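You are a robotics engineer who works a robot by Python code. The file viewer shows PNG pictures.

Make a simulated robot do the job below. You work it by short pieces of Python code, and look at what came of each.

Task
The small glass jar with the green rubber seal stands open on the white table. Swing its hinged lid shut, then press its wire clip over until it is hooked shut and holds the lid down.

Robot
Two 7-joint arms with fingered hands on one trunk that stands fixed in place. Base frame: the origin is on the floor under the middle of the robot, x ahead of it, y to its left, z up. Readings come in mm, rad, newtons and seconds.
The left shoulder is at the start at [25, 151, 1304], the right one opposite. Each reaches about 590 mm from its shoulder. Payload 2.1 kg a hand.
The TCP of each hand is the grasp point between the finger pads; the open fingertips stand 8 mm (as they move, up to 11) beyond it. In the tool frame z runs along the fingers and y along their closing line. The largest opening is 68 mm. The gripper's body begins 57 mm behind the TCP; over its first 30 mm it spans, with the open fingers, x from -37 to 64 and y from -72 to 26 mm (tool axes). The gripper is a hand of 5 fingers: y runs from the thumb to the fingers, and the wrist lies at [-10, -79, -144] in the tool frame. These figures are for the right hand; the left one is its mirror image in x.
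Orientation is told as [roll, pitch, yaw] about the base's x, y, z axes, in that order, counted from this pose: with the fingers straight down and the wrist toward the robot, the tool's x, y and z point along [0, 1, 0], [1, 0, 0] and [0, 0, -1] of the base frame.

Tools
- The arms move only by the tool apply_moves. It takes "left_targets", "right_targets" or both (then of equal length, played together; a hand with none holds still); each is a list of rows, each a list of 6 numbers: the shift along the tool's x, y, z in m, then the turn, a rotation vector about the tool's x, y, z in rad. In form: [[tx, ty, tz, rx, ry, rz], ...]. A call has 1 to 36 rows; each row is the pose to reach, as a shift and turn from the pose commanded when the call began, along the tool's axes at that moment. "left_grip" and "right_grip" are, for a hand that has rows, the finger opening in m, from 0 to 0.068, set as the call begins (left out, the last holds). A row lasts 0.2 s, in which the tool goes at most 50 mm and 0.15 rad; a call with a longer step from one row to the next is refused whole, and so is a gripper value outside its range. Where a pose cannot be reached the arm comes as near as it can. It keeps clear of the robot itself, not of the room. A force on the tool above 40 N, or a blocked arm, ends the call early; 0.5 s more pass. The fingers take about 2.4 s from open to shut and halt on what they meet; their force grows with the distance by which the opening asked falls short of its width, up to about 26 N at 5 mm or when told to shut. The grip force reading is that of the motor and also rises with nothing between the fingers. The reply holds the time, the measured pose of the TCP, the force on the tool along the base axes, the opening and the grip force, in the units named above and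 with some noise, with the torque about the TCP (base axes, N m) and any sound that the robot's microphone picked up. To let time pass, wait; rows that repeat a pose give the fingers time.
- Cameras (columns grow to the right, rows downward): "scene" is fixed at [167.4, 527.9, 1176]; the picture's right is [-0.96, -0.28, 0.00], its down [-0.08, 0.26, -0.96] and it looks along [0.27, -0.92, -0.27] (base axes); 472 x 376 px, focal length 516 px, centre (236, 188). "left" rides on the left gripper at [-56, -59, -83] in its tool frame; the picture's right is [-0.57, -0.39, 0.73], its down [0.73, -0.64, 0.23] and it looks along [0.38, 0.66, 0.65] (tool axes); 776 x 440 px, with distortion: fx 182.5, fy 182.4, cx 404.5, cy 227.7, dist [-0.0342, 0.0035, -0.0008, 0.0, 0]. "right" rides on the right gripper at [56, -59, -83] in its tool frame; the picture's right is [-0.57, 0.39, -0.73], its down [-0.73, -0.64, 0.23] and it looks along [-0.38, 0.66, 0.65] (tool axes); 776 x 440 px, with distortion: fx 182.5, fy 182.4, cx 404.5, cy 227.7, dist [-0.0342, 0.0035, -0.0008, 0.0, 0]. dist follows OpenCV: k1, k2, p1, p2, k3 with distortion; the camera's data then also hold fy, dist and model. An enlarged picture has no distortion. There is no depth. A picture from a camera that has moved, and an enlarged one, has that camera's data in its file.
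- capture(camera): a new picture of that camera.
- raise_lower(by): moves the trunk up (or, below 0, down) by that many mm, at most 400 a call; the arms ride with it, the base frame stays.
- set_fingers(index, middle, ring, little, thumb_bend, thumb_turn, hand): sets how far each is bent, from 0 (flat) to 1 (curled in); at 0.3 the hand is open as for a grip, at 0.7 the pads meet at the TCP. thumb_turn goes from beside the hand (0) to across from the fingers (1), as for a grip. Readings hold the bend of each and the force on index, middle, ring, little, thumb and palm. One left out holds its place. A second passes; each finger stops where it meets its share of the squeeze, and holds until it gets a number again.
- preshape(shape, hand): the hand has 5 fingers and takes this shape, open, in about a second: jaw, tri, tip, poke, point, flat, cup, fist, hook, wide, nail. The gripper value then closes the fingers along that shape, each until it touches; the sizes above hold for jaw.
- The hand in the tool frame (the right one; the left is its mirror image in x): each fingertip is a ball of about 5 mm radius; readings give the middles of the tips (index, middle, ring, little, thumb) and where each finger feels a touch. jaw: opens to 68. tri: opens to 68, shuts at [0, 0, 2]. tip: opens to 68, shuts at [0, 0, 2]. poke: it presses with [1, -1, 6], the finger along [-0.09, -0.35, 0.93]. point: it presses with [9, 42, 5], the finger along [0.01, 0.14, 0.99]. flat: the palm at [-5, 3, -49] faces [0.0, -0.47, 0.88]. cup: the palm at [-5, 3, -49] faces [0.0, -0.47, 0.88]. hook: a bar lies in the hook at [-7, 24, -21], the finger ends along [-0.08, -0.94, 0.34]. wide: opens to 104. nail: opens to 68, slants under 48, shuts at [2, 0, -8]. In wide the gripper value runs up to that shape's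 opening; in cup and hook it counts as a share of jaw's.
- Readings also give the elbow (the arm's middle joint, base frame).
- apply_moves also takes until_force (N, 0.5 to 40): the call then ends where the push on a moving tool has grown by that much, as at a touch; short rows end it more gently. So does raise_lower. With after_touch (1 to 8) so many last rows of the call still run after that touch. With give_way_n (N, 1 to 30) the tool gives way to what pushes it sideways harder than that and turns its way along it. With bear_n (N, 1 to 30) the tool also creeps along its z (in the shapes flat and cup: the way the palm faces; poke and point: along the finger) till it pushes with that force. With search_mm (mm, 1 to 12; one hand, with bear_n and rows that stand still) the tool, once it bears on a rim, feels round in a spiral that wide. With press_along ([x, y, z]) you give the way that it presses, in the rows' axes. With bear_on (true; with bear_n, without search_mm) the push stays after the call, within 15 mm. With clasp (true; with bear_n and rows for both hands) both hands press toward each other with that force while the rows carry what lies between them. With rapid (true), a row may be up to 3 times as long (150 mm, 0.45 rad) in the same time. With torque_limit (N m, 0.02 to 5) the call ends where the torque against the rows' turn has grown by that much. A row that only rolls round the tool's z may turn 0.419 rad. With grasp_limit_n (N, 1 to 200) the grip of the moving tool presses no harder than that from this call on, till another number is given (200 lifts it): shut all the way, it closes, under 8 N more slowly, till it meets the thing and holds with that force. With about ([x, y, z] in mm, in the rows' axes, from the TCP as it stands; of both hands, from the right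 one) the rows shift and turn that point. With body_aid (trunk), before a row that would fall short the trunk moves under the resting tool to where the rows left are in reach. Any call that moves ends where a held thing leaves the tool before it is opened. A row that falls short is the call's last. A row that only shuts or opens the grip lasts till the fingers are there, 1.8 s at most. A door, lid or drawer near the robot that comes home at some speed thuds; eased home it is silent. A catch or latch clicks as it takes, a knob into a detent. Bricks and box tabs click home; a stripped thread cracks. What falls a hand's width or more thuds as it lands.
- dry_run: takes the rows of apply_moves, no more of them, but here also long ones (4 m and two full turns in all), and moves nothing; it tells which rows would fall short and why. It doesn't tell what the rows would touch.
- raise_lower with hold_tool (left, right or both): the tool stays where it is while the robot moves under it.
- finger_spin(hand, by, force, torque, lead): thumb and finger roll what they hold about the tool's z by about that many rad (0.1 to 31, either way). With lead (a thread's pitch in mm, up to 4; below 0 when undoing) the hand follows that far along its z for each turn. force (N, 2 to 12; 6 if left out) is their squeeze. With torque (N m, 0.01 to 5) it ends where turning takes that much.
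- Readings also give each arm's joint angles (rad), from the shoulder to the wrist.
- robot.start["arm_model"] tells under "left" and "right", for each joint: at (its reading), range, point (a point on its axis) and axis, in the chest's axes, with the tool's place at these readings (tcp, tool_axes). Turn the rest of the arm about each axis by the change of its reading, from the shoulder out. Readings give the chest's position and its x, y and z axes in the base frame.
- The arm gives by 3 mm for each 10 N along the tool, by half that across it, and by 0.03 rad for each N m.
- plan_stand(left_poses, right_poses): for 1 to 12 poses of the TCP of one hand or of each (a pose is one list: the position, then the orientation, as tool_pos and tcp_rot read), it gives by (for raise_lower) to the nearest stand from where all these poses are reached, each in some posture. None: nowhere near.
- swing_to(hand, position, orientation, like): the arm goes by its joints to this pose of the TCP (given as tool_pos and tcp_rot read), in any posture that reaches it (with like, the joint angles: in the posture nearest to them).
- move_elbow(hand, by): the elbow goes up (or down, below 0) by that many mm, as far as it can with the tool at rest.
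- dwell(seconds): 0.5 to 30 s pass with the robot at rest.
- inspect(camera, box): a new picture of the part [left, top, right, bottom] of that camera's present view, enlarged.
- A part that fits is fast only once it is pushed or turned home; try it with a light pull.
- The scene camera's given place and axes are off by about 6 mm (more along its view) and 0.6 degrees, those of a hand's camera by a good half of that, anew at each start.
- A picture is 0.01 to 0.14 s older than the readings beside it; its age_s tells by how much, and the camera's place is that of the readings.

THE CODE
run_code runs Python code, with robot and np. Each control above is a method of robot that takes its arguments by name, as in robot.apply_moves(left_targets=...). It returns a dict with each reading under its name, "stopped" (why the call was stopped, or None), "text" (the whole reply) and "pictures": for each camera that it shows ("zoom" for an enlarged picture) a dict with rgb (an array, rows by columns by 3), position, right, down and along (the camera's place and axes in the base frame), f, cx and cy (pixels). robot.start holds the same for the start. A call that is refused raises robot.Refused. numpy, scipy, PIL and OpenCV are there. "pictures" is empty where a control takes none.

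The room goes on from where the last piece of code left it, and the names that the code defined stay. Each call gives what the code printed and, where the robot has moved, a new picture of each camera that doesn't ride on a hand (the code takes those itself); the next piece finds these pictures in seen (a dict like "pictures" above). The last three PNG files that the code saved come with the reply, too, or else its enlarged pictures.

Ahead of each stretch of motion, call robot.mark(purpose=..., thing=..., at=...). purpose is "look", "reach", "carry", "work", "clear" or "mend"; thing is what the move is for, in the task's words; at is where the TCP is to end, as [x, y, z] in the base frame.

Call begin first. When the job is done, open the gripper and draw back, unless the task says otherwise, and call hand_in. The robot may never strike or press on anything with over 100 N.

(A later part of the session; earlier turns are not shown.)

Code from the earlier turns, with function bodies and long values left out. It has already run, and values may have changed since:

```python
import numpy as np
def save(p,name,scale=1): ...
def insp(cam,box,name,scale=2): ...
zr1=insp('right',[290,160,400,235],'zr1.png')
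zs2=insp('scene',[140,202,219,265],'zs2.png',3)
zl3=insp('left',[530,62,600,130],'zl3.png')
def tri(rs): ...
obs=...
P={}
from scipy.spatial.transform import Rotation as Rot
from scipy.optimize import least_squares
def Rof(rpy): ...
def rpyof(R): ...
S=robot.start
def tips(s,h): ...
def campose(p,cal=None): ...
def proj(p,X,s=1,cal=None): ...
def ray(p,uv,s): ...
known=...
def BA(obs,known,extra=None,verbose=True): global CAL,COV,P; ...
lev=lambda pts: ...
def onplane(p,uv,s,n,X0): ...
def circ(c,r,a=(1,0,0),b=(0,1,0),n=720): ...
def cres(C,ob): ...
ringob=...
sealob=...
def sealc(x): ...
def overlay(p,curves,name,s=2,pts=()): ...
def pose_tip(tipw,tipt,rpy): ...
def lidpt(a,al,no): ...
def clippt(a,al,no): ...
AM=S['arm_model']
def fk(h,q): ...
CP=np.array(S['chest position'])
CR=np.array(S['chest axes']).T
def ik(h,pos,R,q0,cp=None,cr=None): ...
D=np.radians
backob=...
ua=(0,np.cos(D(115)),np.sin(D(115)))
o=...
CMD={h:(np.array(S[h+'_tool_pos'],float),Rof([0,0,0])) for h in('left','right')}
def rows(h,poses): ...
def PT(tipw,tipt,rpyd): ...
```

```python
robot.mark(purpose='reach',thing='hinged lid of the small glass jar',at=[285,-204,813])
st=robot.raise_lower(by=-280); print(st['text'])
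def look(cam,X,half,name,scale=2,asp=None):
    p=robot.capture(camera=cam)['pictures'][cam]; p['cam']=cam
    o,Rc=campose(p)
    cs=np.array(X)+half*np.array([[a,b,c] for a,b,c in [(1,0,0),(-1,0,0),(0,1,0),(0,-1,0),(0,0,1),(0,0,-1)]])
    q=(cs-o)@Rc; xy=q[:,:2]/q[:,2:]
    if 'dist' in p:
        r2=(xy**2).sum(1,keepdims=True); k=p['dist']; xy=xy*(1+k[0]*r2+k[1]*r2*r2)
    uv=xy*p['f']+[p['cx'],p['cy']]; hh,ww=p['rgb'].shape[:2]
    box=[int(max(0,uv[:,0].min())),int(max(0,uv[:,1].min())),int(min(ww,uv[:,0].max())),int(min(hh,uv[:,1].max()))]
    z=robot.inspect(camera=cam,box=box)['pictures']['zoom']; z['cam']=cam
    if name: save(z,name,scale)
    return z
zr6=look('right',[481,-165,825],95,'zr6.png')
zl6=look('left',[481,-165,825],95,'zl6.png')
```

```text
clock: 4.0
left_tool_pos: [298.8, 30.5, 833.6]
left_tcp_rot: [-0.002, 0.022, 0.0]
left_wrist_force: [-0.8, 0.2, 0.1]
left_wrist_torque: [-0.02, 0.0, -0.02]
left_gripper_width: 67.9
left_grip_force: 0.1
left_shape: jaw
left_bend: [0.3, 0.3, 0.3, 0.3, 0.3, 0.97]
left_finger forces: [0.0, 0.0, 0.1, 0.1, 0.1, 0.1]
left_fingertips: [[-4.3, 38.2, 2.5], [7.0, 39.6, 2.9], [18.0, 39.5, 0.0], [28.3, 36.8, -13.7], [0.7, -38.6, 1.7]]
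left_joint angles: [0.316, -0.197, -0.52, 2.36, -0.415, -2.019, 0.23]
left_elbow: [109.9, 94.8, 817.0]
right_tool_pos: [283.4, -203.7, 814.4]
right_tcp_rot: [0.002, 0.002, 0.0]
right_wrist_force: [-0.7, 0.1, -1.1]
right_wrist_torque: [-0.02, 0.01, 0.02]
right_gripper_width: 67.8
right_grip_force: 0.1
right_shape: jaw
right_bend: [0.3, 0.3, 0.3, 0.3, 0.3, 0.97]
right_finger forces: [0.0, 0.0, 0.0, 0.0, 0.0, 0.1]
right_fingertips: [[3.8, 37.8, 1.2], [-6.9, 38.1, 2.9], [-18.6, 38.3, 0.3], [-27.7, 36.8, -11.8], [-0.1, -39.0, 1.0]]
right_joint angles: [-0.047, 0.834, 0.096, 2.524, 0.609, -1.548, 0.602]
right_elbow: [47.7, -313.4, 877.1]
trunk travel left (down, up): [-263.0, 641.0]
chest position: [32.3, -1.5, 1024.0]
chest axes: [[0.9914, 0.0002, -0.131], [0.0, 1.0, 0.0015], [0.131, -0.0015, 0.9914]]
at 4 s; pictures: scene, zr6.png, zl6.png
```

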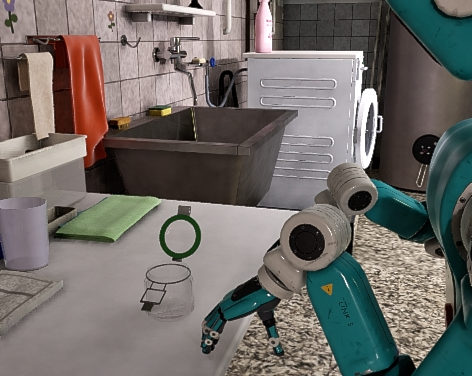

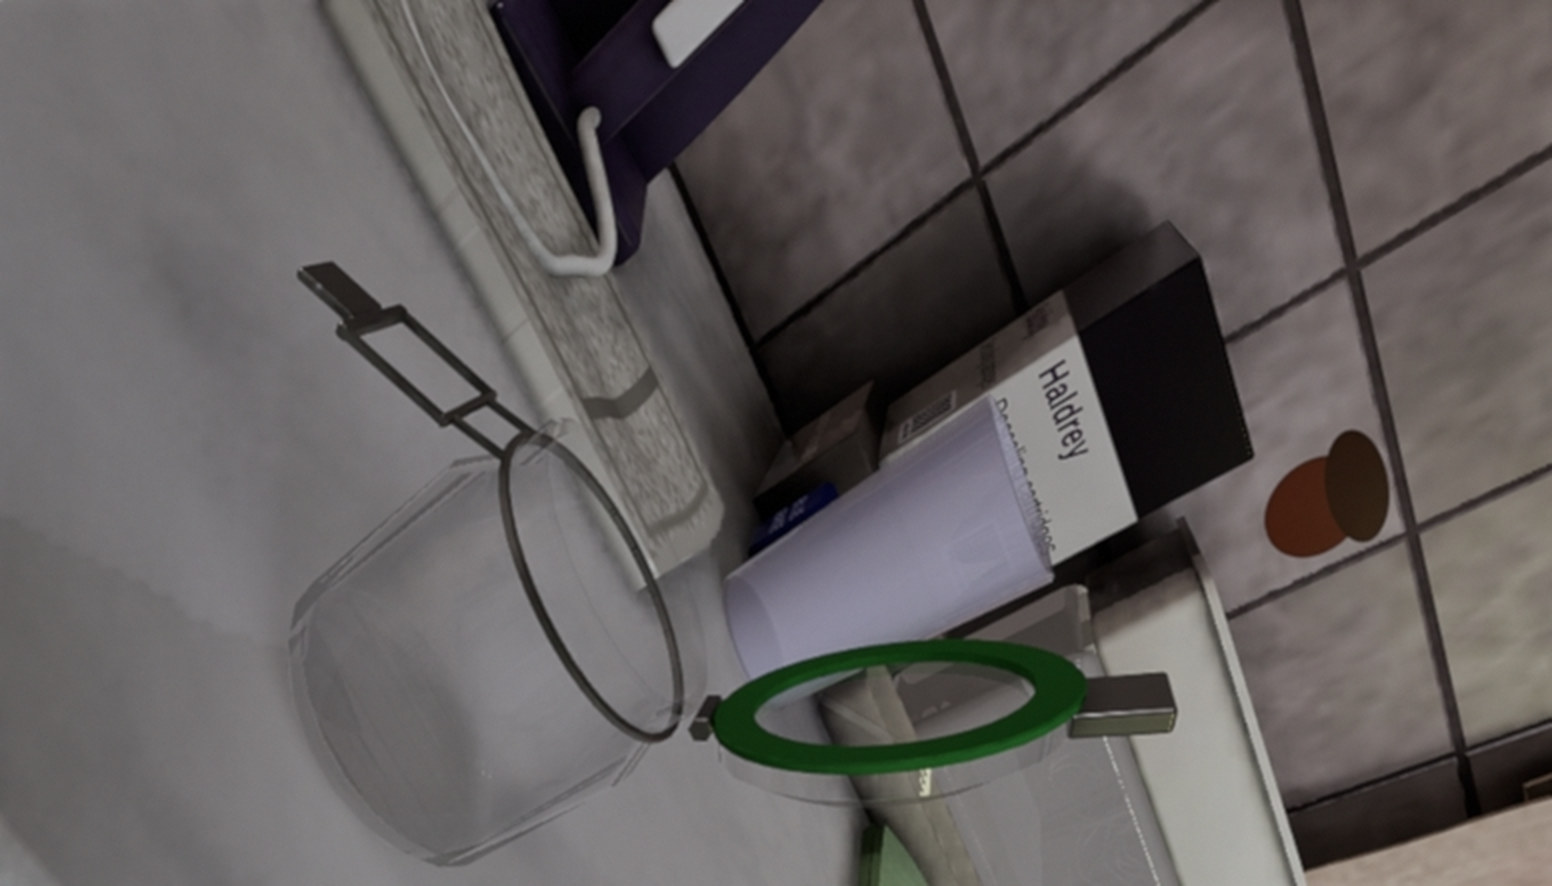

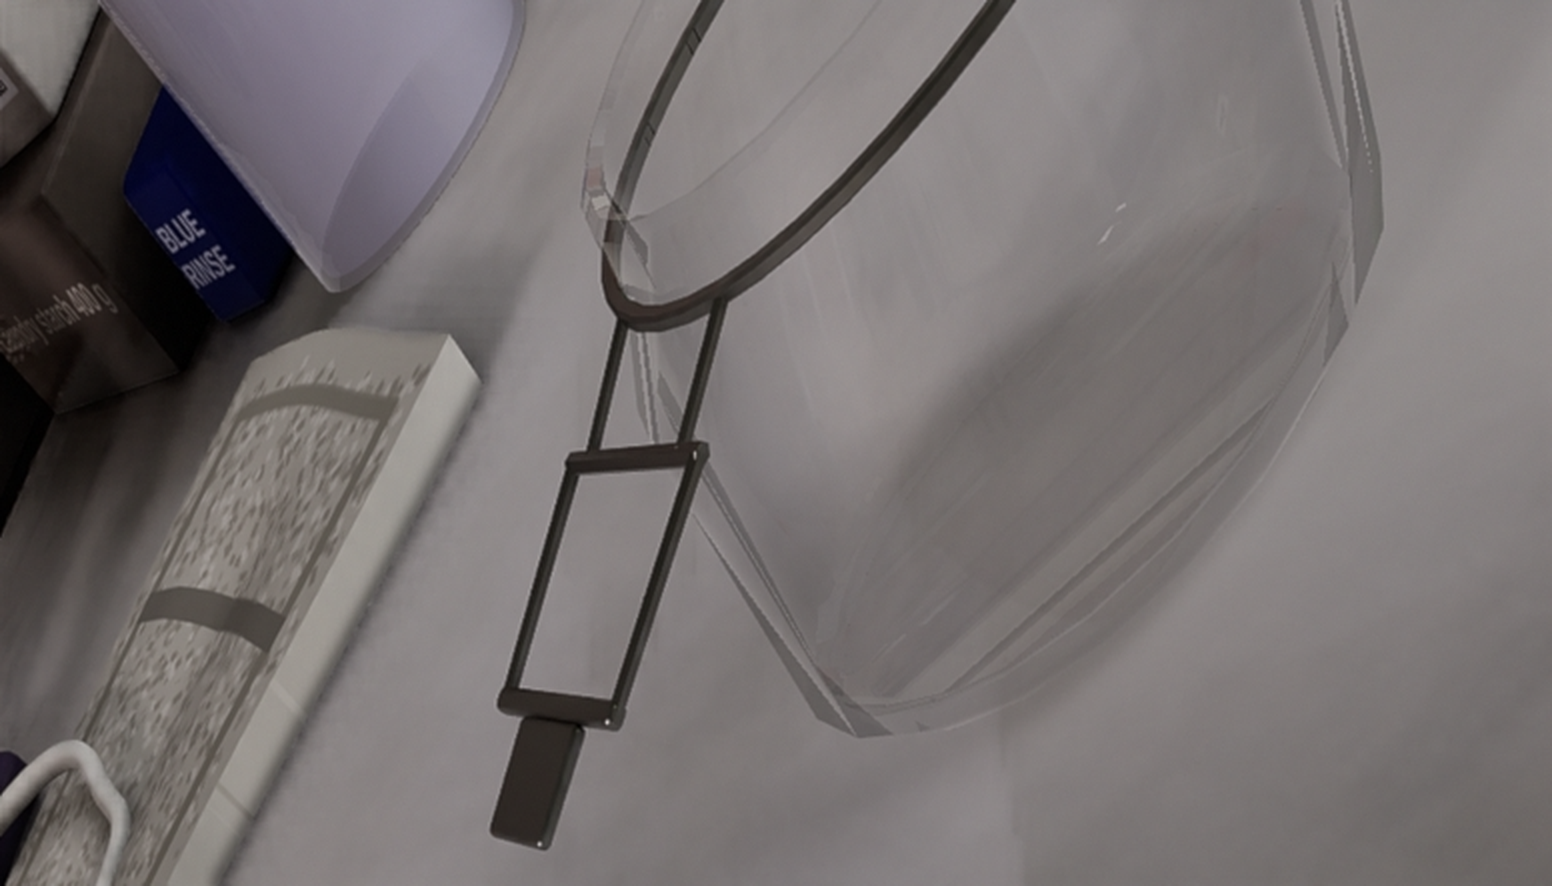

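```python
for k,uv in dict(tab_f=(332,263),tab_n=(299,271),bar_f=(399,311),bar_n=(342,332),piv_f=(490,398),piv_n=(445,420),lug_f=(1167,674),lug_n=(1175,710),lugb_n=(1172,730),hin_n=(701,729),hin_f=(715,703)).items(): obs[k].append((zr6,uv,2))
for k,uv in dict(piv_f=(573,463),piv_n=(699,453),bar_f=(507,700),bar_n=(617,716),tab_f=(493,833),tab_n=(543,845)).items(): obs[k].append((zl6,uv,2))
o=BA(obs,known,lev)
ringob.append((zr6,2,[(530,437),(504,480),(520,570),(590,690),(655,738),(679,700),(655,590),(590,480)]))
ringob.append((zl6,2,[(705,5),(640,140),(610,270),(650,322),(780,250),(900,130),(998,5)]))
o=least_squares(lambda x:cres(circ(x[:3],x[3]),ringob),[481,-170,805,36]);print('ring',o.x,np.abs(o.fun).max());ring=o.x
sealob.append((zr6,2,[(716,715),(800,662),(950,640),(1050,652),(1086,688),(1000,737),(850,762),(750,751)]))
o=least_squares(lambda x:cres(sealc(x),sealob),[481,-225,848,37,2.0,0]);print('seal',o.x,np.degrees(o.x[4:]),np.abs(o.fun).max());seal=o.x
zr7=look('right',[481,-110,795],40,'zr7.png')
zr8=look('right',[481,-230,850],55,'zr8.png')
overlay(zr6,[circ(ring[:3],ring[3]),sealc(seal),circ([ring[0],ring[1],ring[2]-60],40),circ([ring[0],ring[1],ring[2]+8],34),circ([ring[0],ring[1],ring[2]-65],37)],'a.png',2,list(P.values()))
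```

```text
rms 0.38323057888113654 max 1.4641304427814408
scene [2.68 4.18 4.13] [-0.52  0.07  0.09] sd [1.49 1.52 1.71] [0.12 0.13 0.15]
left [ 0.95 -2.41  7.91] [ 0.21  0.34 -0.17] sd [0.35 0.57 0.65] [0.18 0.08 0.1 ]
right [ 1.12 -0.03 -2.24] [0.43 0.05 0.14] sd [0.39 0.57 0.74] [0.17 0.1  0.13]
piv_f [ 495.87 -124.17  800.69] [1.13 0.72 0.56]
piv_n [ 465.54 -124.29  800.8 ] [1.05 0.66 0.57]
bar_f [495.67 -99.49 791.79] [1.17 0.7  0.58]
bar_n [465.5  -99.66 791.75] [1.09 0.63 0.59]
tab_f [488.   -85.02 786.85] [1.16 0.67 0.6 ]
tab_n [473.14 -85.18 786.82] [1.12 0.64 0.6 ]
str_f [ 491.26 -136.44  806.85] [1.15 0.77 0.75]
str_n [ 469.59 -136.73  806.85] [1.1  0.73 0.75]
lug_f [ 491.58 -246.94  895.77] [0.98 0.84 0.54]
lug_n [ 470.79 -246.97  895.74] [0.94 0.8  0.54]
lugb_n [ 470.35 -250.51  894.31] [0.96 0.81 0.58]
lugb_f [ 491.42 -250.65  894.19] [1.81 1.37 1.88]
hin_n [ 472.88 -206.64  814.97] [1.11 0.78 0.7 ]
hin_f [ 488.49 -206.5   814.97] [1.14 0.81 0.69]
ring [ 480.72 -170.17  806.76   34.95] 0.7729499987036436
seal [ 480.87 -222.08  850.76   36.72    2.01   -0.01] [114.89  -0.52] 1.5420746295499945
at 4 s; pictures: zr7.png, zr8.png, a.png
```

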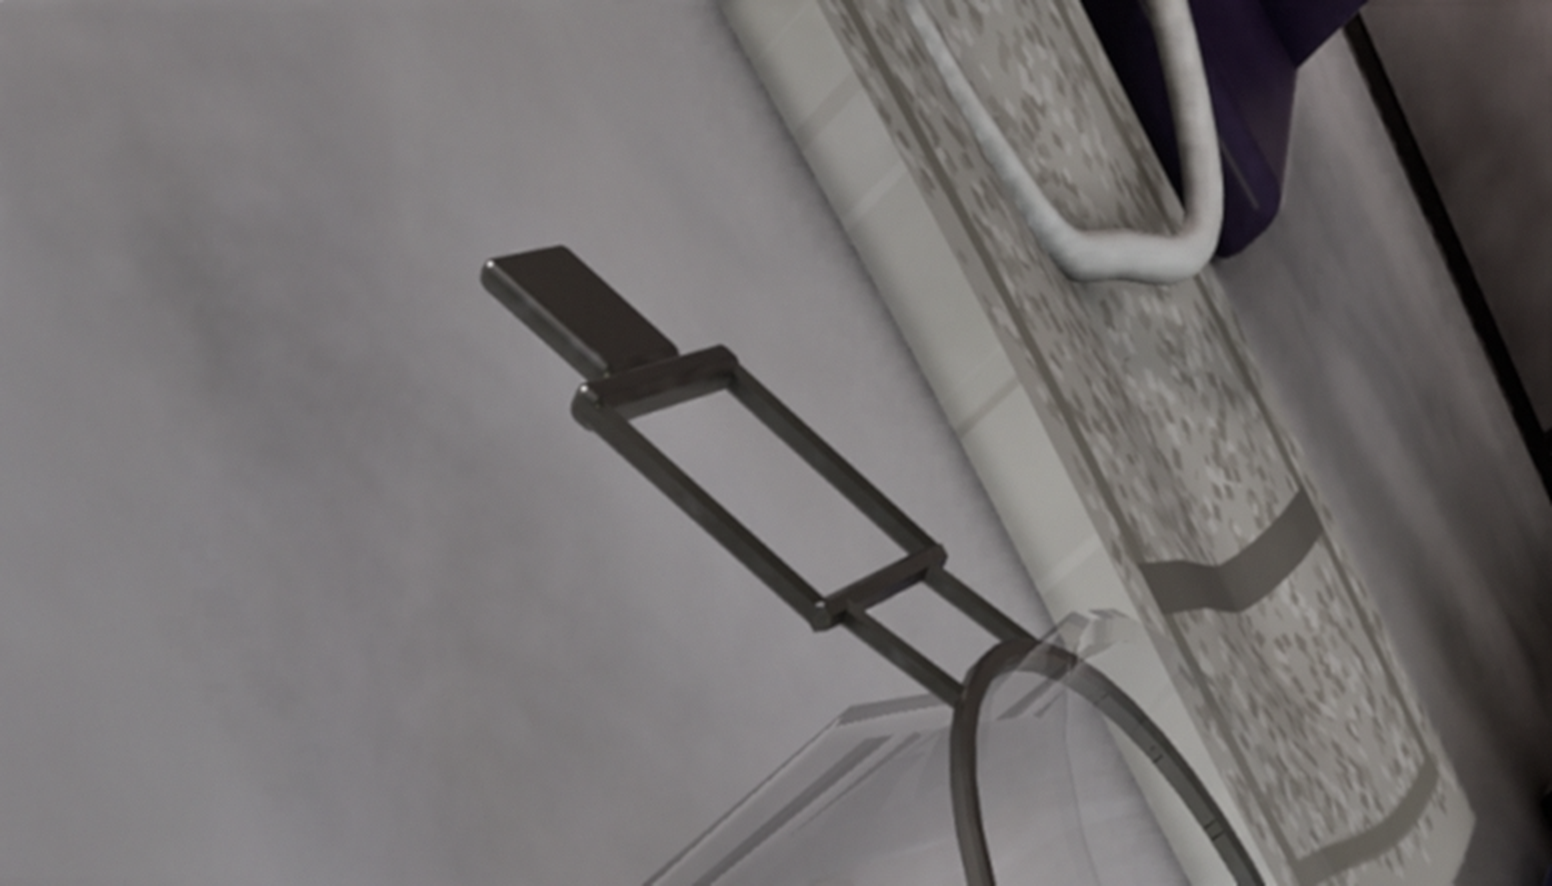

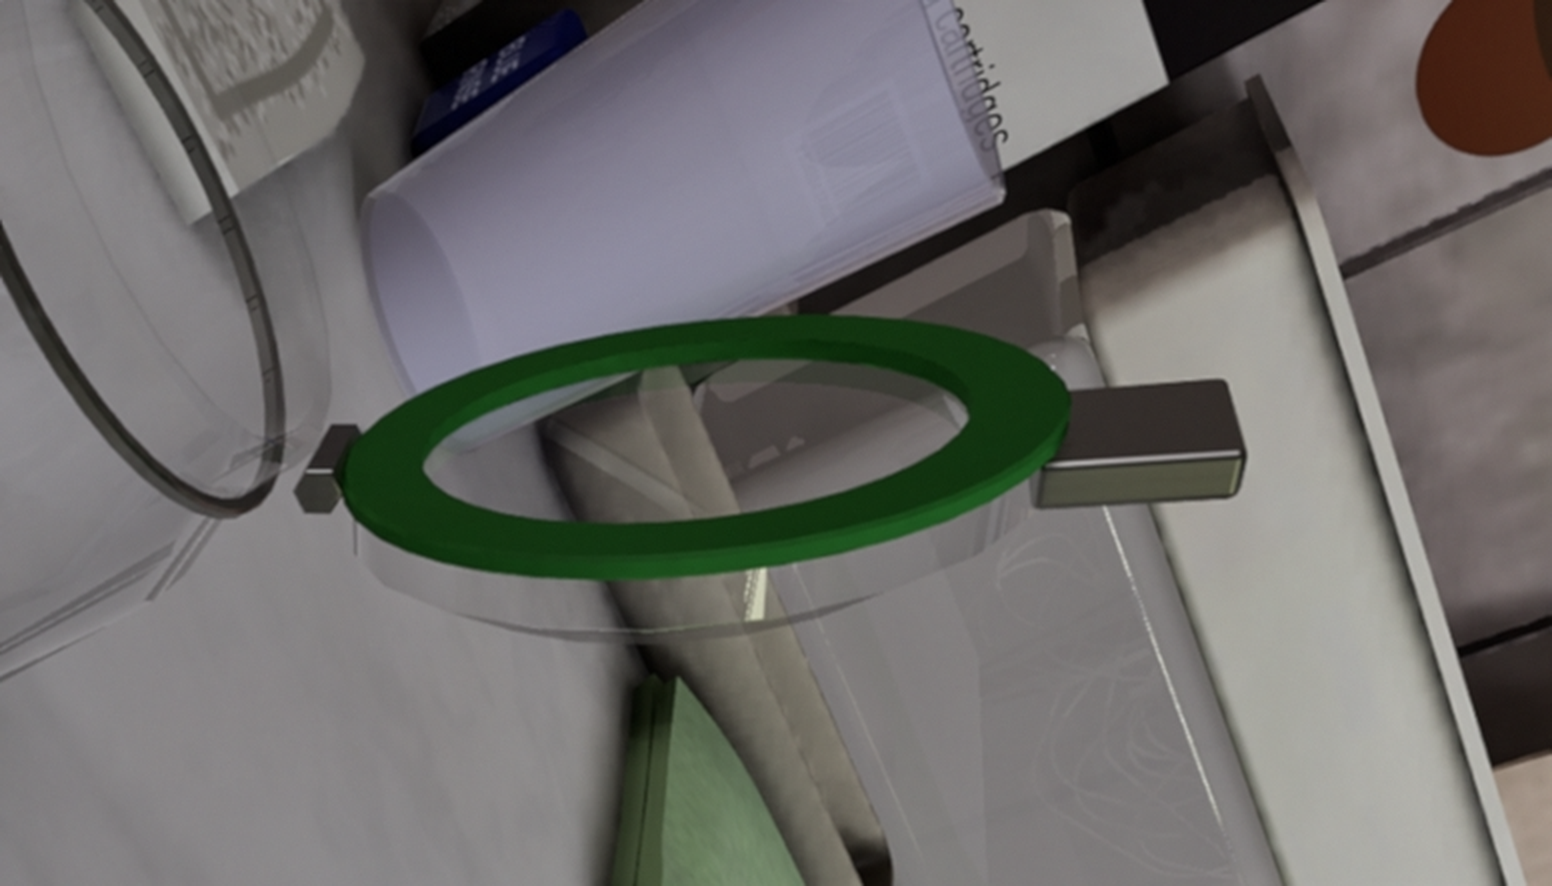

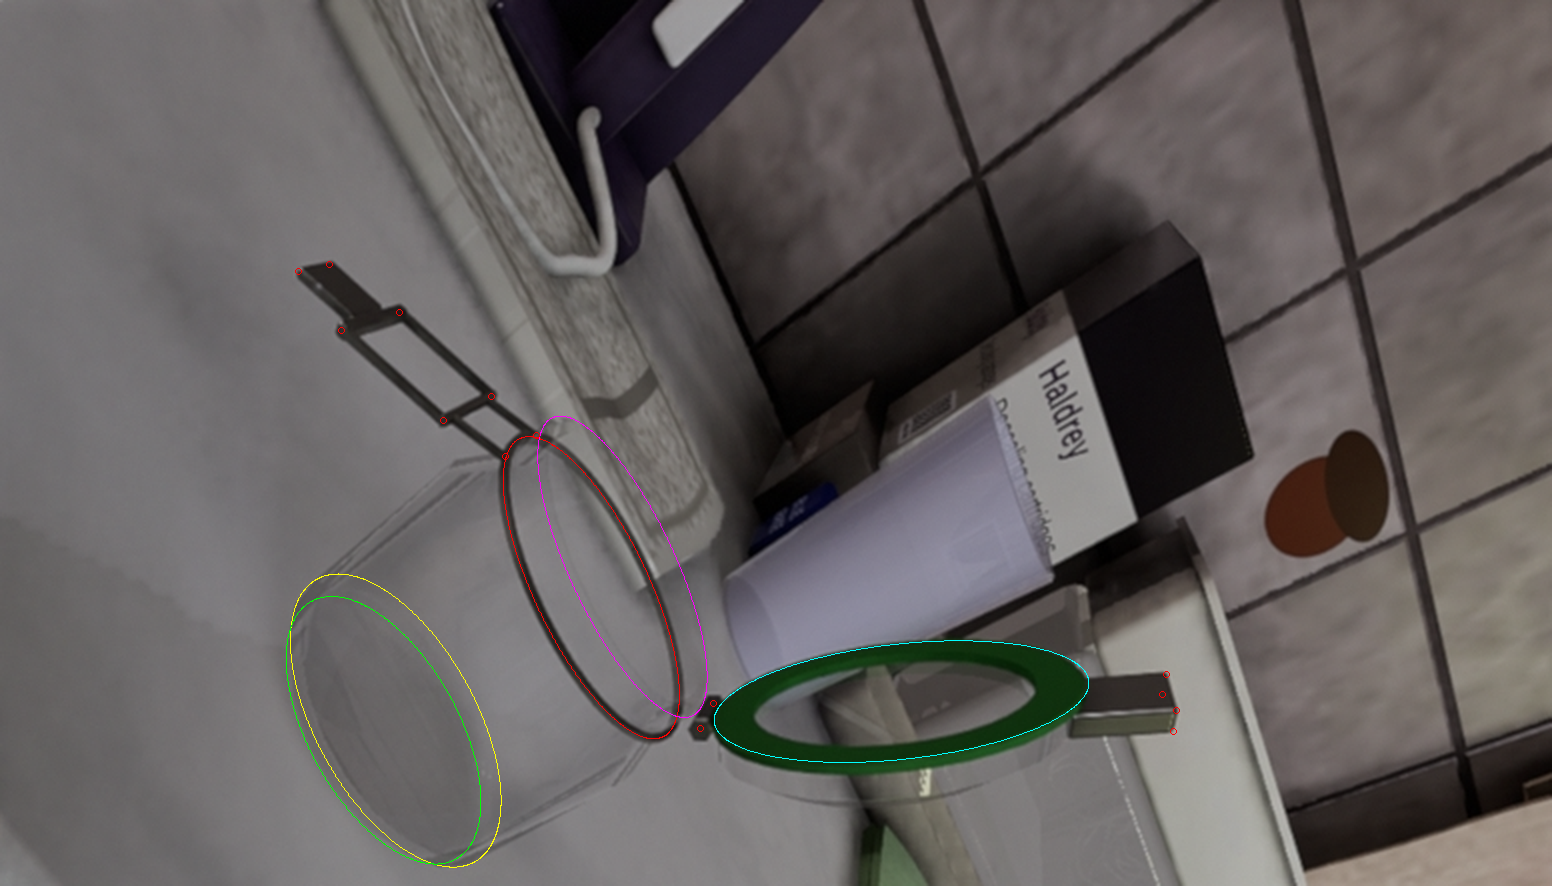

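```python
H=np.array([480.7,-206.6,815.]); C=np.array([480.7,-124.2,800.75])
robot.mark(purpose='reach',thing='wire clip',at=[430,-15,785])
st=robot.set_fingers(hand='left',index=0.0,middle=1.0,ring=1.0,little=1.0,thumb_bend=0.85,thumb_turn=0.5)
def rep(st,hs=('left','right')):
    print('t',st['clock'],'stopped:',st['stopped'])
    for h in hs:
        print(h,'pos',st[h+'_tool_pos'],'rpy',np.degrees(st[h+'_tcp_rot']),'F',st[h+'_wrist_force'],'T',st[h+'_wrist_torque'],'\n   bend',st[h+'_bend'],'ff',st[h+'_finger forces'],'q',st[h+'_joint angles'],'\n   tips',tips(st,h).round(1).tolist())
    for l in st['text'].split('\n'):
        if not any(l.startswith(h+'_'+k) for h in('left','right') for k in('tool_pos','tcp_rot','wrist_','grip','shape','bend','finger forces','fingertips','joint','elbow')) and not l.startswith(('clock','chest axes','trunk travel')): print('  |',l)
rep(st); print(st['left_fingertips'])
l1=robot.capture(camera='left')['pictures']['left']; save(l1,'l1.png',2)
zs9=insp('scene',[150,250,310,376],'zs9.png',2)
```

```text
t 6.0 stopped: None
left pos [298.0, 30.0, 832.1] rpy [0.   1.38 0.  ] F [-0.4, -0.1, -0.1] T [0.0, -0.01, 0.0] 
   bend [0.01, 0.97, 0.95, 0.89, 0.92, 0.59] ff [0.1, 0.0, 0.1, 0.0, 0.0, 0.0] q [0.312, -0.195, -0.522, 2.363, -0.415, -2.018, 0.232] 
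   tips [[360.5, 22.6, 844.7], [291.1, 37.2, 866.8], [286.8, 45.6, 867.5], [285.5, 51.2, 860.8], [311.2, 0.7, 846.1]]
right pos [284.7, -204.4, 814.6] rpy [0.11 0.11 0.  ] F [0.3, -0.7, 0.7] T [0.0, 0.0, -0.03] 
   bend [0.3, 0.3, 0.3, 0.3, 0.3, 0.97] ff [0.0, 0.0, 0.0, 0.0, 0.0, 0.0] q [-0.049, 0.833, 0.094, 2.522, 0.607, -1.546, 0.6] 
   tips [[322.5, -200.6, 813.3], [322.8, -211.3, 811.6], [323.0, -223.0, 814.2], [321.5, -232.1, 826.3], [245.7, -204.5, 813.7]]
  | left_mean force: [0.11, -0.07, -0.04]
  | right_mean force: [-0.12, -0.12, -0.02]
  | chest position: [32.4, -1.5, 1024.0]
[[-7.4, 62.2, -14.1], [7.2, -7.7, -34.5], [15.6, -12.0, -35.1], [21.2, -13.2, -28.4], [-29.3, 12.9, -14.3]]
zs9.png 2.95 times; it has an f, cx and cy of its own (376, 472, 3) {'position': array([ 167.4,  527.9, 1176. ]), 'right': array([-0.96, -0.28,  0.  ]), 'down': array([-0.08,  0.26, -0.96]), 'along': array([ 0.27, -0.92, -0.27]), 'f': 1523.8, 'cx': 253.7, 'cy': -178.6, 'age_s': 0.11}
at 6 s; pictures: scene, l1.png, zs9.png
```

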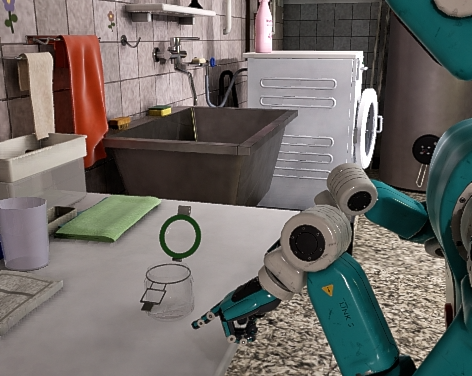

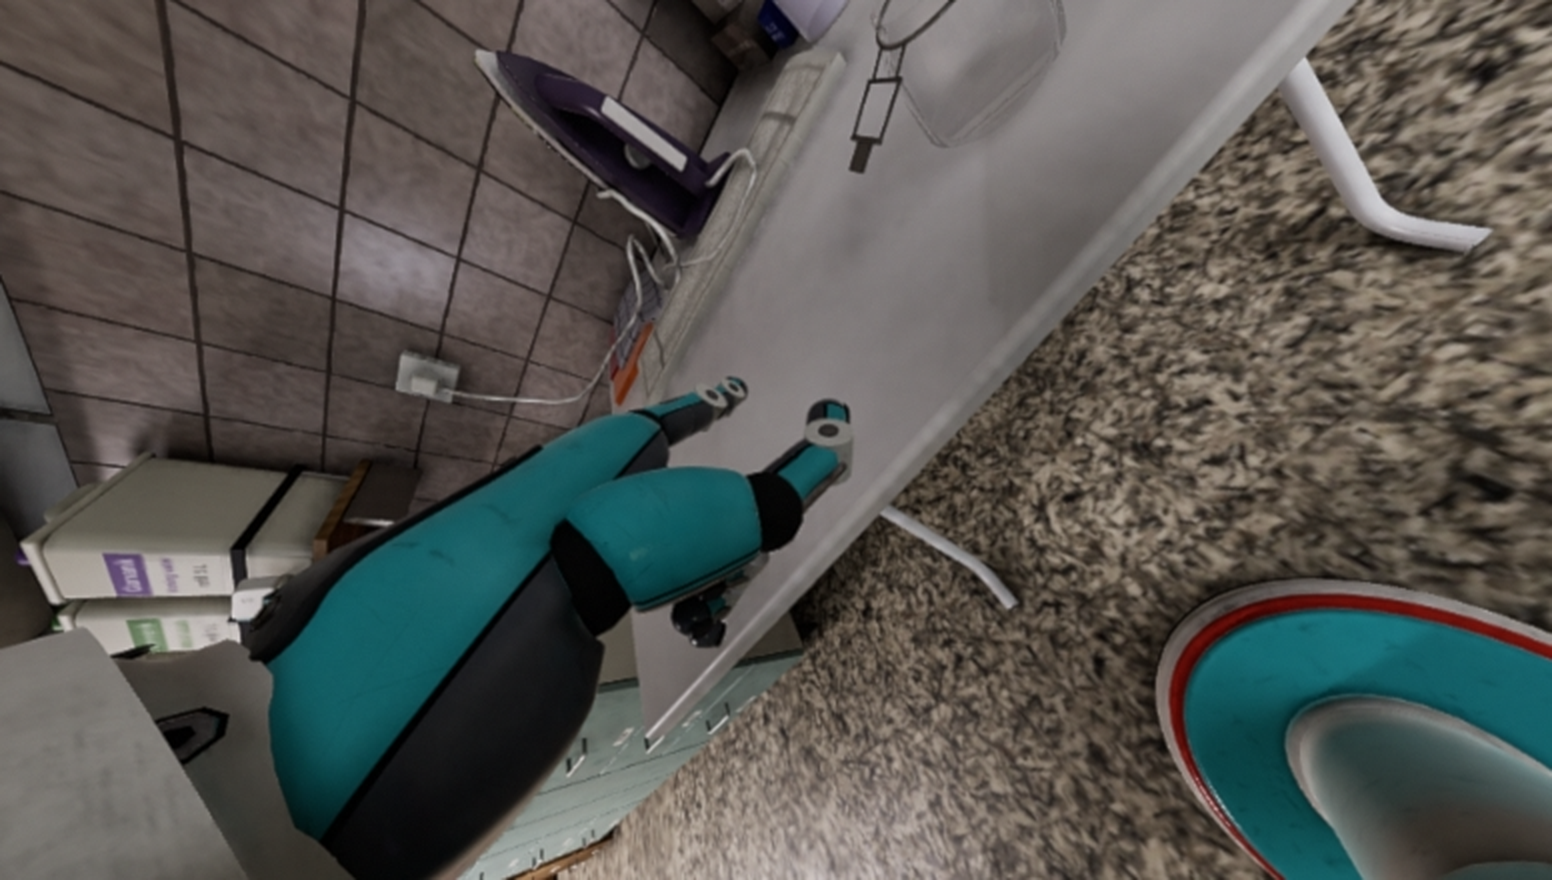

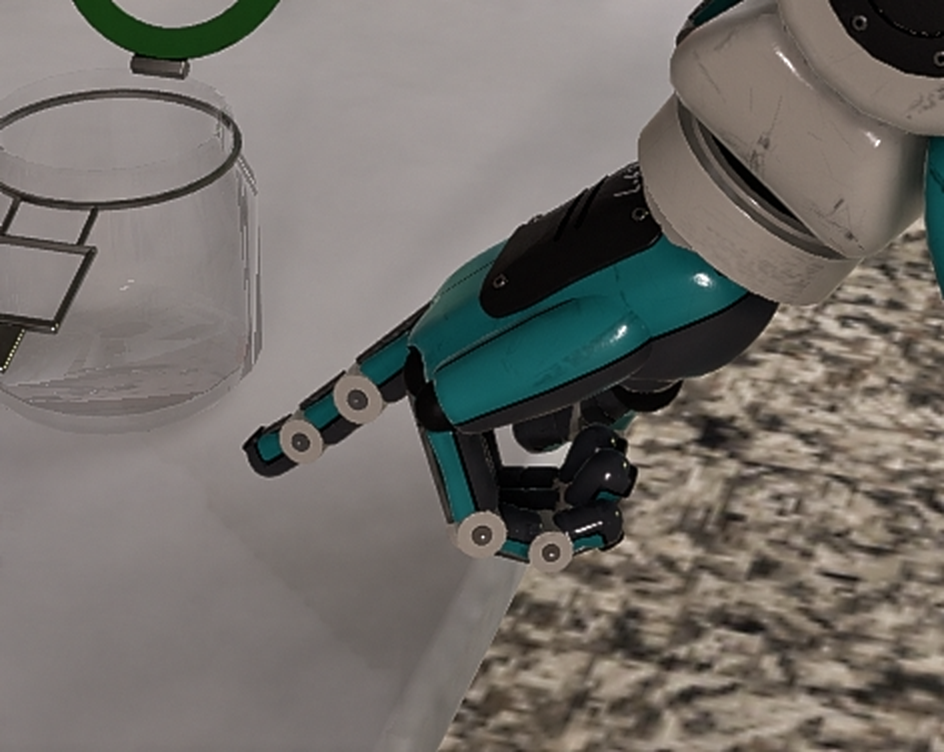

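```python
import re,ast
from scipy.spatial.transform import Slerp
def drytips(h,rws):
    t=robot.dry_run(**{h+'_targets':rws})['text']
    m=re.search(h+r' fingertips at the last pose.*?: (\[\[.*?\]\])',t); return np.array(ast.literal_eval(m.group(1))),t
for h in('left','right'):
    print(drytips(h,[[0,0,0,0,0,0]])[1]); print(drytips(h,[[0,0.15,0,0,0,0]])[1])
```

```text
every row is in reach
left fingertips at the last pose, as now bent (base frame): [[360.0, 23.0, 845.0], [291.0, 38.0, 868.0], [287.0, 47.0, 868.0], [286.0, 52.0, 862.0], [311.0, 1.0, 846.0]]
every row is in reach
left fingertips at the last pose, as now bent (base frame): [[510.0, 23.0, 842.0], [441.0, 38.0, 864.0], [437.0, 47.0, 864.0], [436.0, 52.0, 859.0], [461.0, 1.0, 843.0]]
every row is in reach
right fingertips at the last pose, as now bent (base frame): [[321.0, -199.0, 812.0], [322.0, -210.0, 811.0], [322.0, -221.0, 814.0], [320.0, -231.0, 826.0], [244.0, -203.0, 813.0]]
every row is in reach
right fingertips at the last pose, as now bent (base frame): [[471.0, -198.0, 811.0], [472.0, -209.0, 810.0], [472.0, -220.0, 813.0], [470.0, -230.0, 825.0], [394.0, -202.0, 813.0]]
at 6 s; pictures: scene
```

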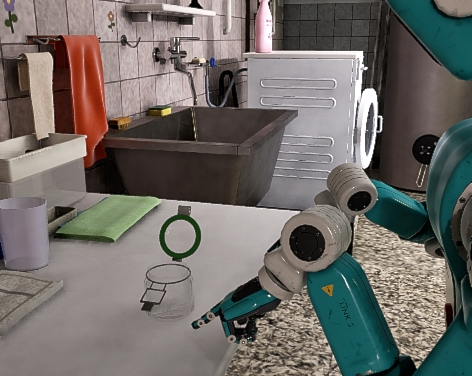

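```python
def meas(st,h): return np.array(st[h+'_tool_pos'],float),Rof(st[h+'_tcp_rot'])
for h in CMD: CMD[h]=meas(st,h)
LT=np.array([-7.4,62.2,-14.1]); RT=np.array([4,38,2.])
def bez(ps,t):
    ps=[np.array(p,float) for p in ps]
    while len(ps)>1: ps=[a+(b-a)*t for a,b in zip(ps[:-1],ps[1:])]
    return ps[0]
def ease(t): return 0.35*t+0.65*(3*t*t-2*t**3)
def path(h,tipt,ctrl,rpyd,n,start=None):
    p0,Ra=start or CMD[h]; Rb=Rof(D(rpyd)); sl=Slerp([0,1],Rot.from_matrix([Ra,Rb])); out=[]
    for i in range(1,n+1):
        t=min(1,ease(i/n)); R=sl(t).as_matrix(); out.append((bez([p0+Ra@tipt]+list(ctrl),t)-R@tipt,R))
    return out
def seg(a,b,r,n=6): return [np.r_[np.array(a)+(np.array(b)-a)*t,r] for t in np.linspace(0,1,n)]
RH={'itip':[np.r_[RT,5]],'index':seg([4.5,35,-8],[6,29,-22],5.5)+seg([6,29,-22],[9,18,-45],6),'mid':seg([-7,39,3],[-6,40,-24],5)+seg([-6,40,-24],[-4,22,-50],6),
 'ring':seg([-18,39,0],[-18,38,-26],5),'thumb':seg([0,-39,1],[0,-30,-30],6)+seg([0,-28,-38],[3,-24,-52],11),'palm':seg([6,15,-52],[6,-30,-70],10)+seg([-25,15,-55],[-25,-30,-72],11),'cam':[np.array([50,-59,-83,20])]}
def liddist(X,a):
    a=D(a); v=X-H; al=v[1]*np.cos(a)+v[2]*np.sin(a); no=-v[1]*np.sin(a)+v[2]*np.cos(a)
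    d1=np.hypot(max(0,np.hypot(v[0],al-38.5)-37),max(0,abs(no-3.3)-4.5))
    d2=np.linalg.norm(np.maximum(0,np.abs([v[0],al-82,no-4.4])-[11,9,2.3]))
    return min(d1,d2)
def clear(pose,a):
    p,R=pose; return {k:round(float(min(liddist(p+R@s[:3],a)-s[3] for s in v)),1) for k,v in RH.items()}
def rori(a): return [np.interp(a,[0,45,90,130],v) for v in([6,16,28,32],[0,-3,-8,-10],[25,19,13,10])]
Rp=path('right',RT,[[390,-250,835],[470,-285,845],lidpt(128,57,13)],rori(128),9)
for ps in Rp: print(ps[0]+ps[1]@RT,clear(ps,115))
for a in (115,100,85,70,50,30,15,0):
    print(a,clear(PT(lidpt(a,57,13),RT,rori(a)),a))
LO=[0,-12,-45]
Lp=path('left',LT,[[430,-10,815],[474,-62,777]],LO,9)
print(robot.dry_run(left_targets=rows('left',Lp),right_targets=rows('right',Rp))['text'])
```

```text
[ 335.17 -209.32  816.52] {'itip': 107.9, 'index': 108.5, 'mid': 100.8, 'ring': 103.4, 'thumb': 161.0, 'palm': 122.7, 'cam': 199.6}
[ 355.6  -222.84  822.39] {'itip': 85.6, 'index': 86.7, 'mid': 80.3, 'ring': 84.1, 'thumb': 141.7, 'palm': 104.3, 'cam': 179.2}
[ 381.47 -238.03  828.93] {'itip': 59.7, 'index': 61.1, 'mid': 57.8, 'ring': 63.9, 'thumb': 119.2, 'palm': 82.7, 'cam': 155.8}
[ 409.4  -251.76  835.21] {'itip': 37.2, 'index': 38.8, 'mid': 41.3, 'ring': 50.1, 'thumb': 98.3, 'palm': 63.6, 'cam': 133.6}
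[ 435.53 -261.24  840.65] {'itip': 27.1, 'index': 27.7, 'mid': 35.9, 'ring': 47.3, 'thumb': 81.8, 'palm': 51.9, 'cam': 116.1}
[ 456.54 -264.86  845.03] {'itip': 27.3, 'index': 26.5, 'mid': 36.0, 'ring': 48.5, 'thumb': 70.2, 'palm': 43.4, 'cam': 103.8}
[ 470.6  -262.79  848.32] {'itip': 24.0, 'index': 24.1, 'mid': 34.0, 'ring': 45.5, 'thumb': 61.6, 'palm': 35.9, 'cam': 95.9}
[ 477.98 -257.25  850.61] {'itip': 18.1, 'index': 18.8, 'mid': 28.4, 'ring': 39.4, 'thumb': 53.6, 'palm': 30.0, 'cam': 90.5}
[ 480.7  -251.94  851.91] {'itip': 12.7, 'index': 13.8, 'mid': 22.9, 'ring': 33.9, 'thumb': 48.2, 'palm': 25.7, 'cam': 87.9}
115 {'itip': 0.2, 'index': 1.1, 'mid': 10.4, 'ring': 21.4, 'thumb': 41.0, 'palm': 18.1, 'cam': 89.0}
100 {'itip': 0.2, 'index': 3.4, 'mid': 9.6, 'ring': 20.7, 'thumb': 39.9, 'palm': 24.6, 'cam': 90.0}
85 {'itip': 0.2, 'index': 5.3, 'mid': 8.4, 'ring': 18.9, 'thumb': 38.7, 'palm': 31.7, 'cam': 92.3}
70 {'itip': 0.2, 'index': 6.9, 'mid': 6.9, 'ring': 16.6, 'thumb': 37.8, 'palm': 38.3, 'cam': 95.4}
50 {'itip': 0.2, 'index': 8.5, 'mid': 4.6, 'ring': 12.7, 'thumb': 35.9, 'palm': 45.4, 'cam': 97.6}
30 {'itip': 0.2, 'index': 9.5, 'mid': 2.0, 'ring': 7.8, 'thumb': 32.9, 'palm': 49.6, 'cam': 98.6}
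15 {'itip': 0.2, 'index': 9.8, 'mid': -0.0, 'ring': 3.8, 'thumb': 30.2, 'palm': 50.6, 'cam': 98.0}
0 {'itip': 0.2, 'index': 9.7, 'mid': -1.9, 'ring': -0.1, 'thumb': 27.6, 'palm': 47.9, 'cam': 95.9}
every row is in reach
left fingertips at the last pose, as now bent (base frame): [[474.0, -61.0, 778.0], [433.0, 1.0, 784.0], [436.0, 10.0, 783.0], [440.0, 13.0, 777.0], [424.0, -43.0, 767.0]]
right fingertips at the last pose, as now bent (base frame): [[479.0, -250.0, 851.0], [483.0, -258.0, 845.0], [485.0, -269.0, 842.0], [485.0, -284.0, 846.0], [406.0, -267.0, 837.0]]
at 6 s; pictures: scene
```

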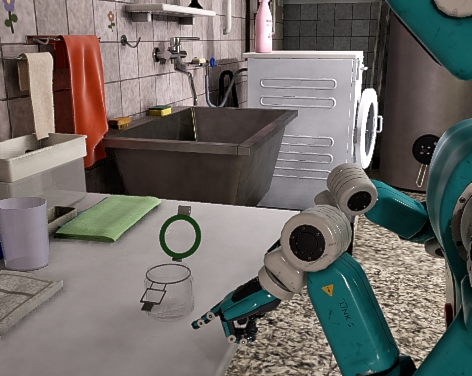

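```python
def go(L=None,R=None,**kw):
    global st
    a={}
    if L: a['left_targets']=rows('left',L)
    if R: a['right_targets']=rows('right',R)
    st=robot.apply_moves(**a,**kw)
    for h,ps in(('left',L),('right',R)):
        if ps:
            CMD[h]=ps[-1] if not st['stopped'] else meas(st,h)
            m=meas(st,h); print(h,'err',m[0]-ps[-1][0],np.degrees(Rot.from_matrix(m[1]@ps[-1][1].T).as_rotvec()))
    rep(st); return st
robot.mark(purpose='reach',thing='hinged lid of the small glass jar',at=[float(v) for v in Rp[-1][0]])
go(Lp,Rp)
zr10=look('right',[481,-200,830],100,'zr10.png')
zl10=look('left',[481,-110,800],70,'zl10.png')
```

```text
left err [ 3.02  0.22 -0.78] [0.18 0.34 0.29]
right err [-1.41  1.31 -0.68] [-0.24  0.06 -0.05]
t 9.1 stopped: None
left pos [441.3, -15.6, 749.5] rpy [ -0.11 -11.63 -44.69] F [0.6, 0.3, 1.2] T [-0.03, 0.0, -0.02] 
   bend [0.0, 1.0, 1.0, 1.0, 0.91, 0.58] ff [0.1, 0.0, 0.0, 0.0, 0.0, 0.1] q [0.778, 0.192, -0.698, 1.346, 0.691, -0.911, -0.199] 
   tips [[477.9, -62.6, 777.5], [437.2, -2.0, 785.3], [442.3, 5.6, 788.0], [447.7, 12.0, 790.9], [427.6, -43.3, 766.2]]
right pos [443.3, -261.6, 844.3] rpy [31.57 -9.8  10.14] F [0.5, 0.1, 0.1] T [-0.04, 0.0, -0.02] 
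   bend [0.3, 0.3, 0.3, 0.3, 0.3, 0.97] ff [0.0, 0.1, 0.1, 0.0, 0.0, 0.0] q [0.78, 0.714, -0.014, 1.164, 1.375, -1.304, -0.279] 
   tips [[479.1, -251.3, 851.7], [482.0, -259.1, 844.8], [484.9, -270.1, 841.0], [485.0, -284.4, 846.2], [405.5, -267.9, 836.8]]
  | left joints allow a turn about the tool's z of: [0.873, -1.92]
  | right joints allow a turn about the tool's z of: [2.094, -0.524]
  | chest position: [34.2, -1.0, 1024.0]
at 9 s; pictures: scene, zr10.png, zl10.png
```

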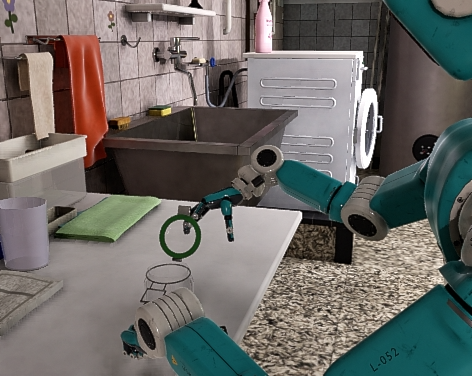

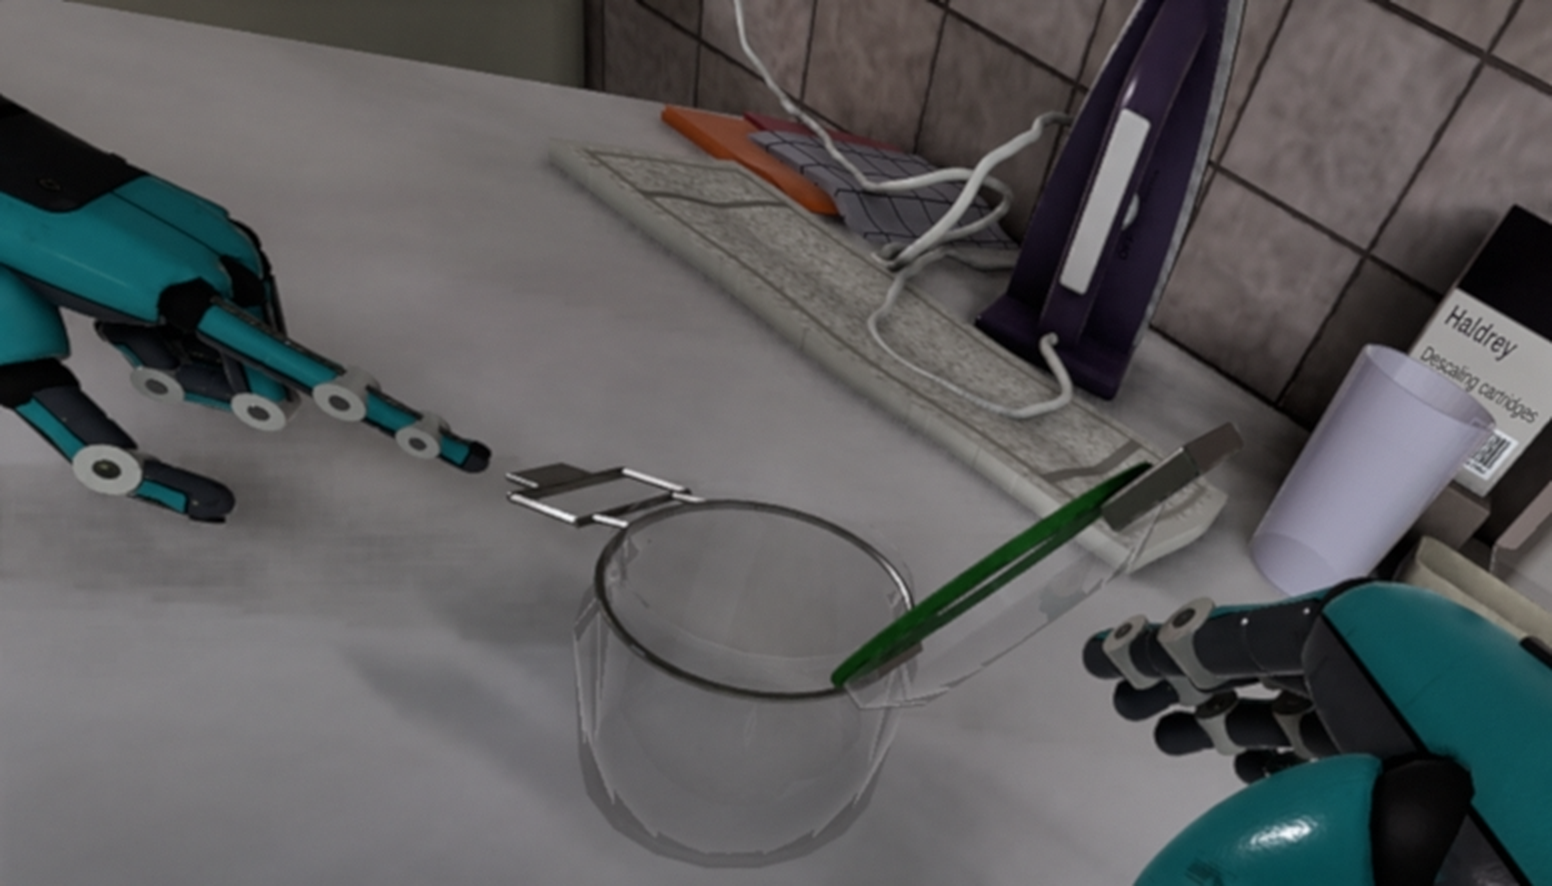

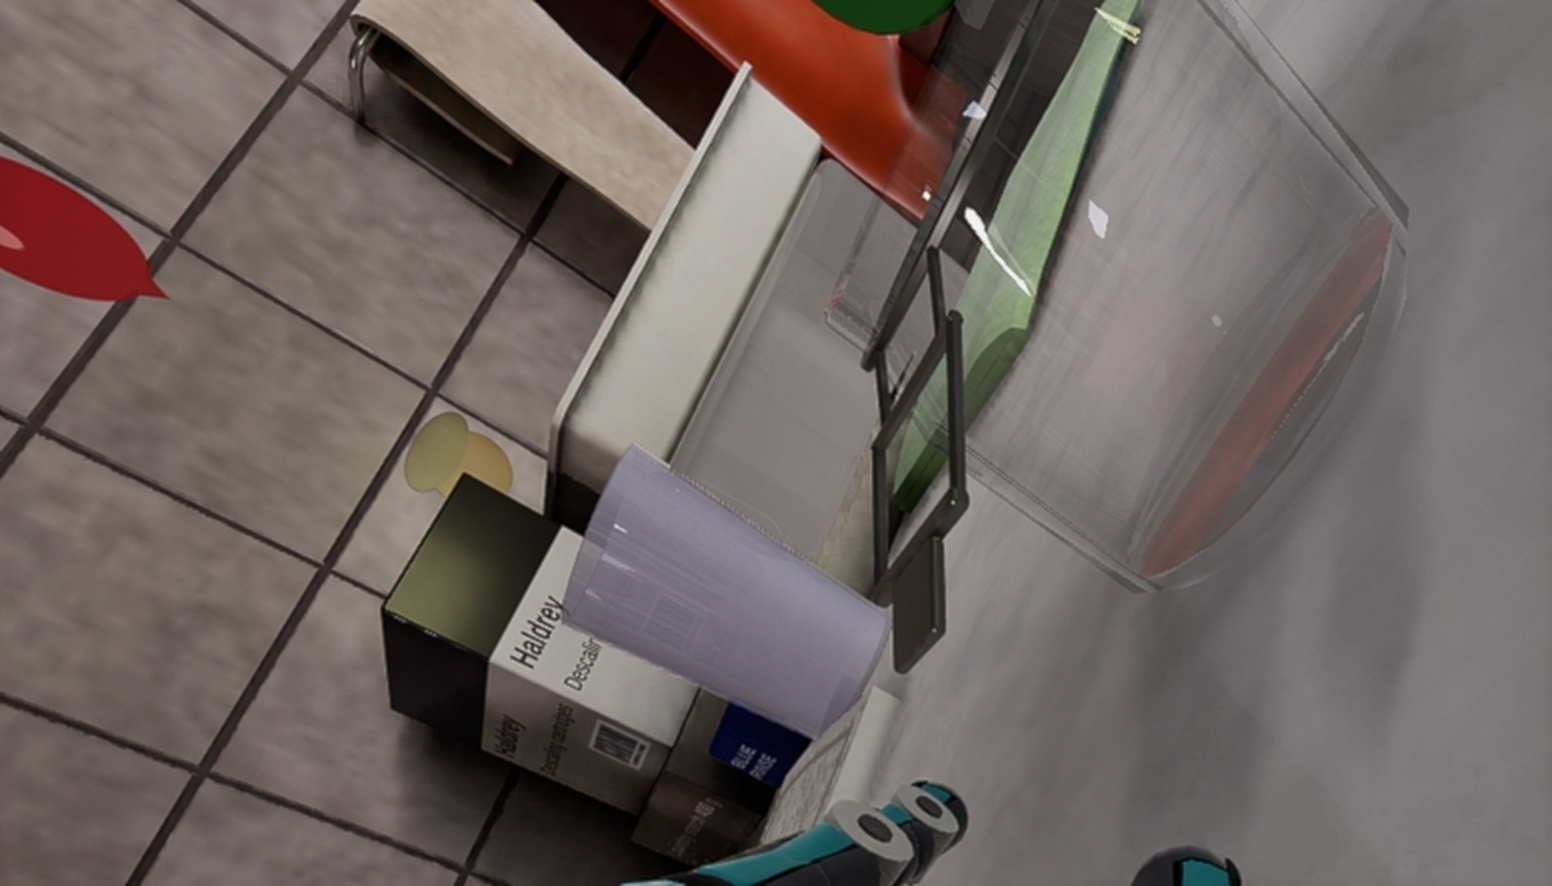

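```python
new=[(zr10,dict(piv_f=(687,493),piv_n=(579,522),bar_f=(624,471),bar_n=(511,496),tab_n=(507,474),tab_f=(562,463),lug_f=(1228,423),lug_n=(1185,446),lugb_n=(1200,473),lugb_f=(1243,445))),
(zl10,dict(piv_n=(955,318),piv_f=(878,446),bar_n=(958,498),bar_f=(882,595),tab_n=(937,630),tab_f=(899,668)))]
for p,d in new:
    for k,uv in d.items():
        o_,d_=ray(p,uv,2); v=P[k]-o_; print(p['cam'],k,(d_*(v@d_)-v)); obs[k].append((p,uv,2))
lt=tips(st,'left')
print(proj(zr10,lt[0],2),proj(zr10,lt[4],2),proj(zl10,lt[0],2))
known+=[(zr10,(474,457),2,lt[0],1.0),(zr10,(212,498),2,lt[4],1.0),(zl10,(932,817),2,lt[0],1.0)]
o=BA(obs,known,lev)
print(st['left_fingertips'])
```

```text
right piv_f [ 0.42 -0.    0.41]
right piv_n [ 0.84 -0.01  0.62]
right bar_f [ 0.85 -0.13  0.63]
right bar_n [0.69 0.29 0.84]
right tab_n [0.97 0.24 1.02]
right tab_f [0.84 0.1  0.83]
right lug_f [-0.32  1.19 -0.26]
right lug_n [-0.13  0.88  0.22]
right lugb_n [-0.19  0.51 -0.22]
right lugb_f [-0.25  0.91 -0.3 ]
left piv_n [0.13 0.06 0.56]
left piv_f [0.24 0.22 0.65]
left bar_n [0.31 0.21 0.7 ]
left bar_f [-0.04 -0.2   0.57]
left tab_n [0.28 0.27 0.46]
left tab_f [ 0.03 -0.13  0.53]
[[471.18 459.39]] [[201.81 498.69]] [[938.13 808.66]]
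rms 0.48142039482559285 max 1.4646829333651439
scene [2.42 4.37 4.22] [-0.5   0.09  0.11] sd [1.36 1.44 1.45] [0.11 0.11 0.11]
left [ 0.94 -2.48  7.91] [ 0.17  0.33 -0.18] sd [0.3  0.4  0.58] [0.11 0.05 0.08]
right [ 0.96  0.29 -3.21] [0.51 0.07 0.1 ] sd [0.32 0.34 0.46] [0.09 0.05 0.08]
piv_f [ 495.62 -123.68  801.11] [0.48 0.42 0.4 ]
piv_n [ 465.38 -123.86  801.21] [0.44 0.4  0.4 ]
bar_f [495.4  -99.09 792.29] [0.48 0.41 0.4 ]
bar_n [465.22 -99.14 792.28] [0.45 0.39 0.4 ]
tab_f [487.68 -84.58 787.38] [0.48 0.4  0.4 ]
tab_n [472.91 -84.67 787.34] [0.46 0.39 0.4 ]
str_f [ 490.91 -135.93  807.32] [0.64 0.53 0.65]
str_n [ 469.26 -136.24  807.32] [0.61 0.52 0.65]
lug_f [ 491.02 -246.15  896.29] [0.6  0.46 0.42]
lug_n [ 470.37 -246.29  896.28] [0.58 0.45 0.42]
lugb_n [ 470.04 -249.97  894.7 ] [0.6  0.46 0.46]
lugb_f [ 491.17 -250.03  894.38] [0.82 0.52 0.66]
hin_n [ 472.61 -206.13  815.43] [0.66 0.52 0.61]
hin_f [ 488.19 -205.97  815.45] [0.67 0.53 0.61]
[[-7.7, 63.5, -15.5], [6.7, -5.0, -37.6], [15.7, -6.2, -40.6], [24.0, -6.2, -43.6], [-29.3, 12.9, -14.3]]
at 9 s; pictures: none, as the robot has not moved
```

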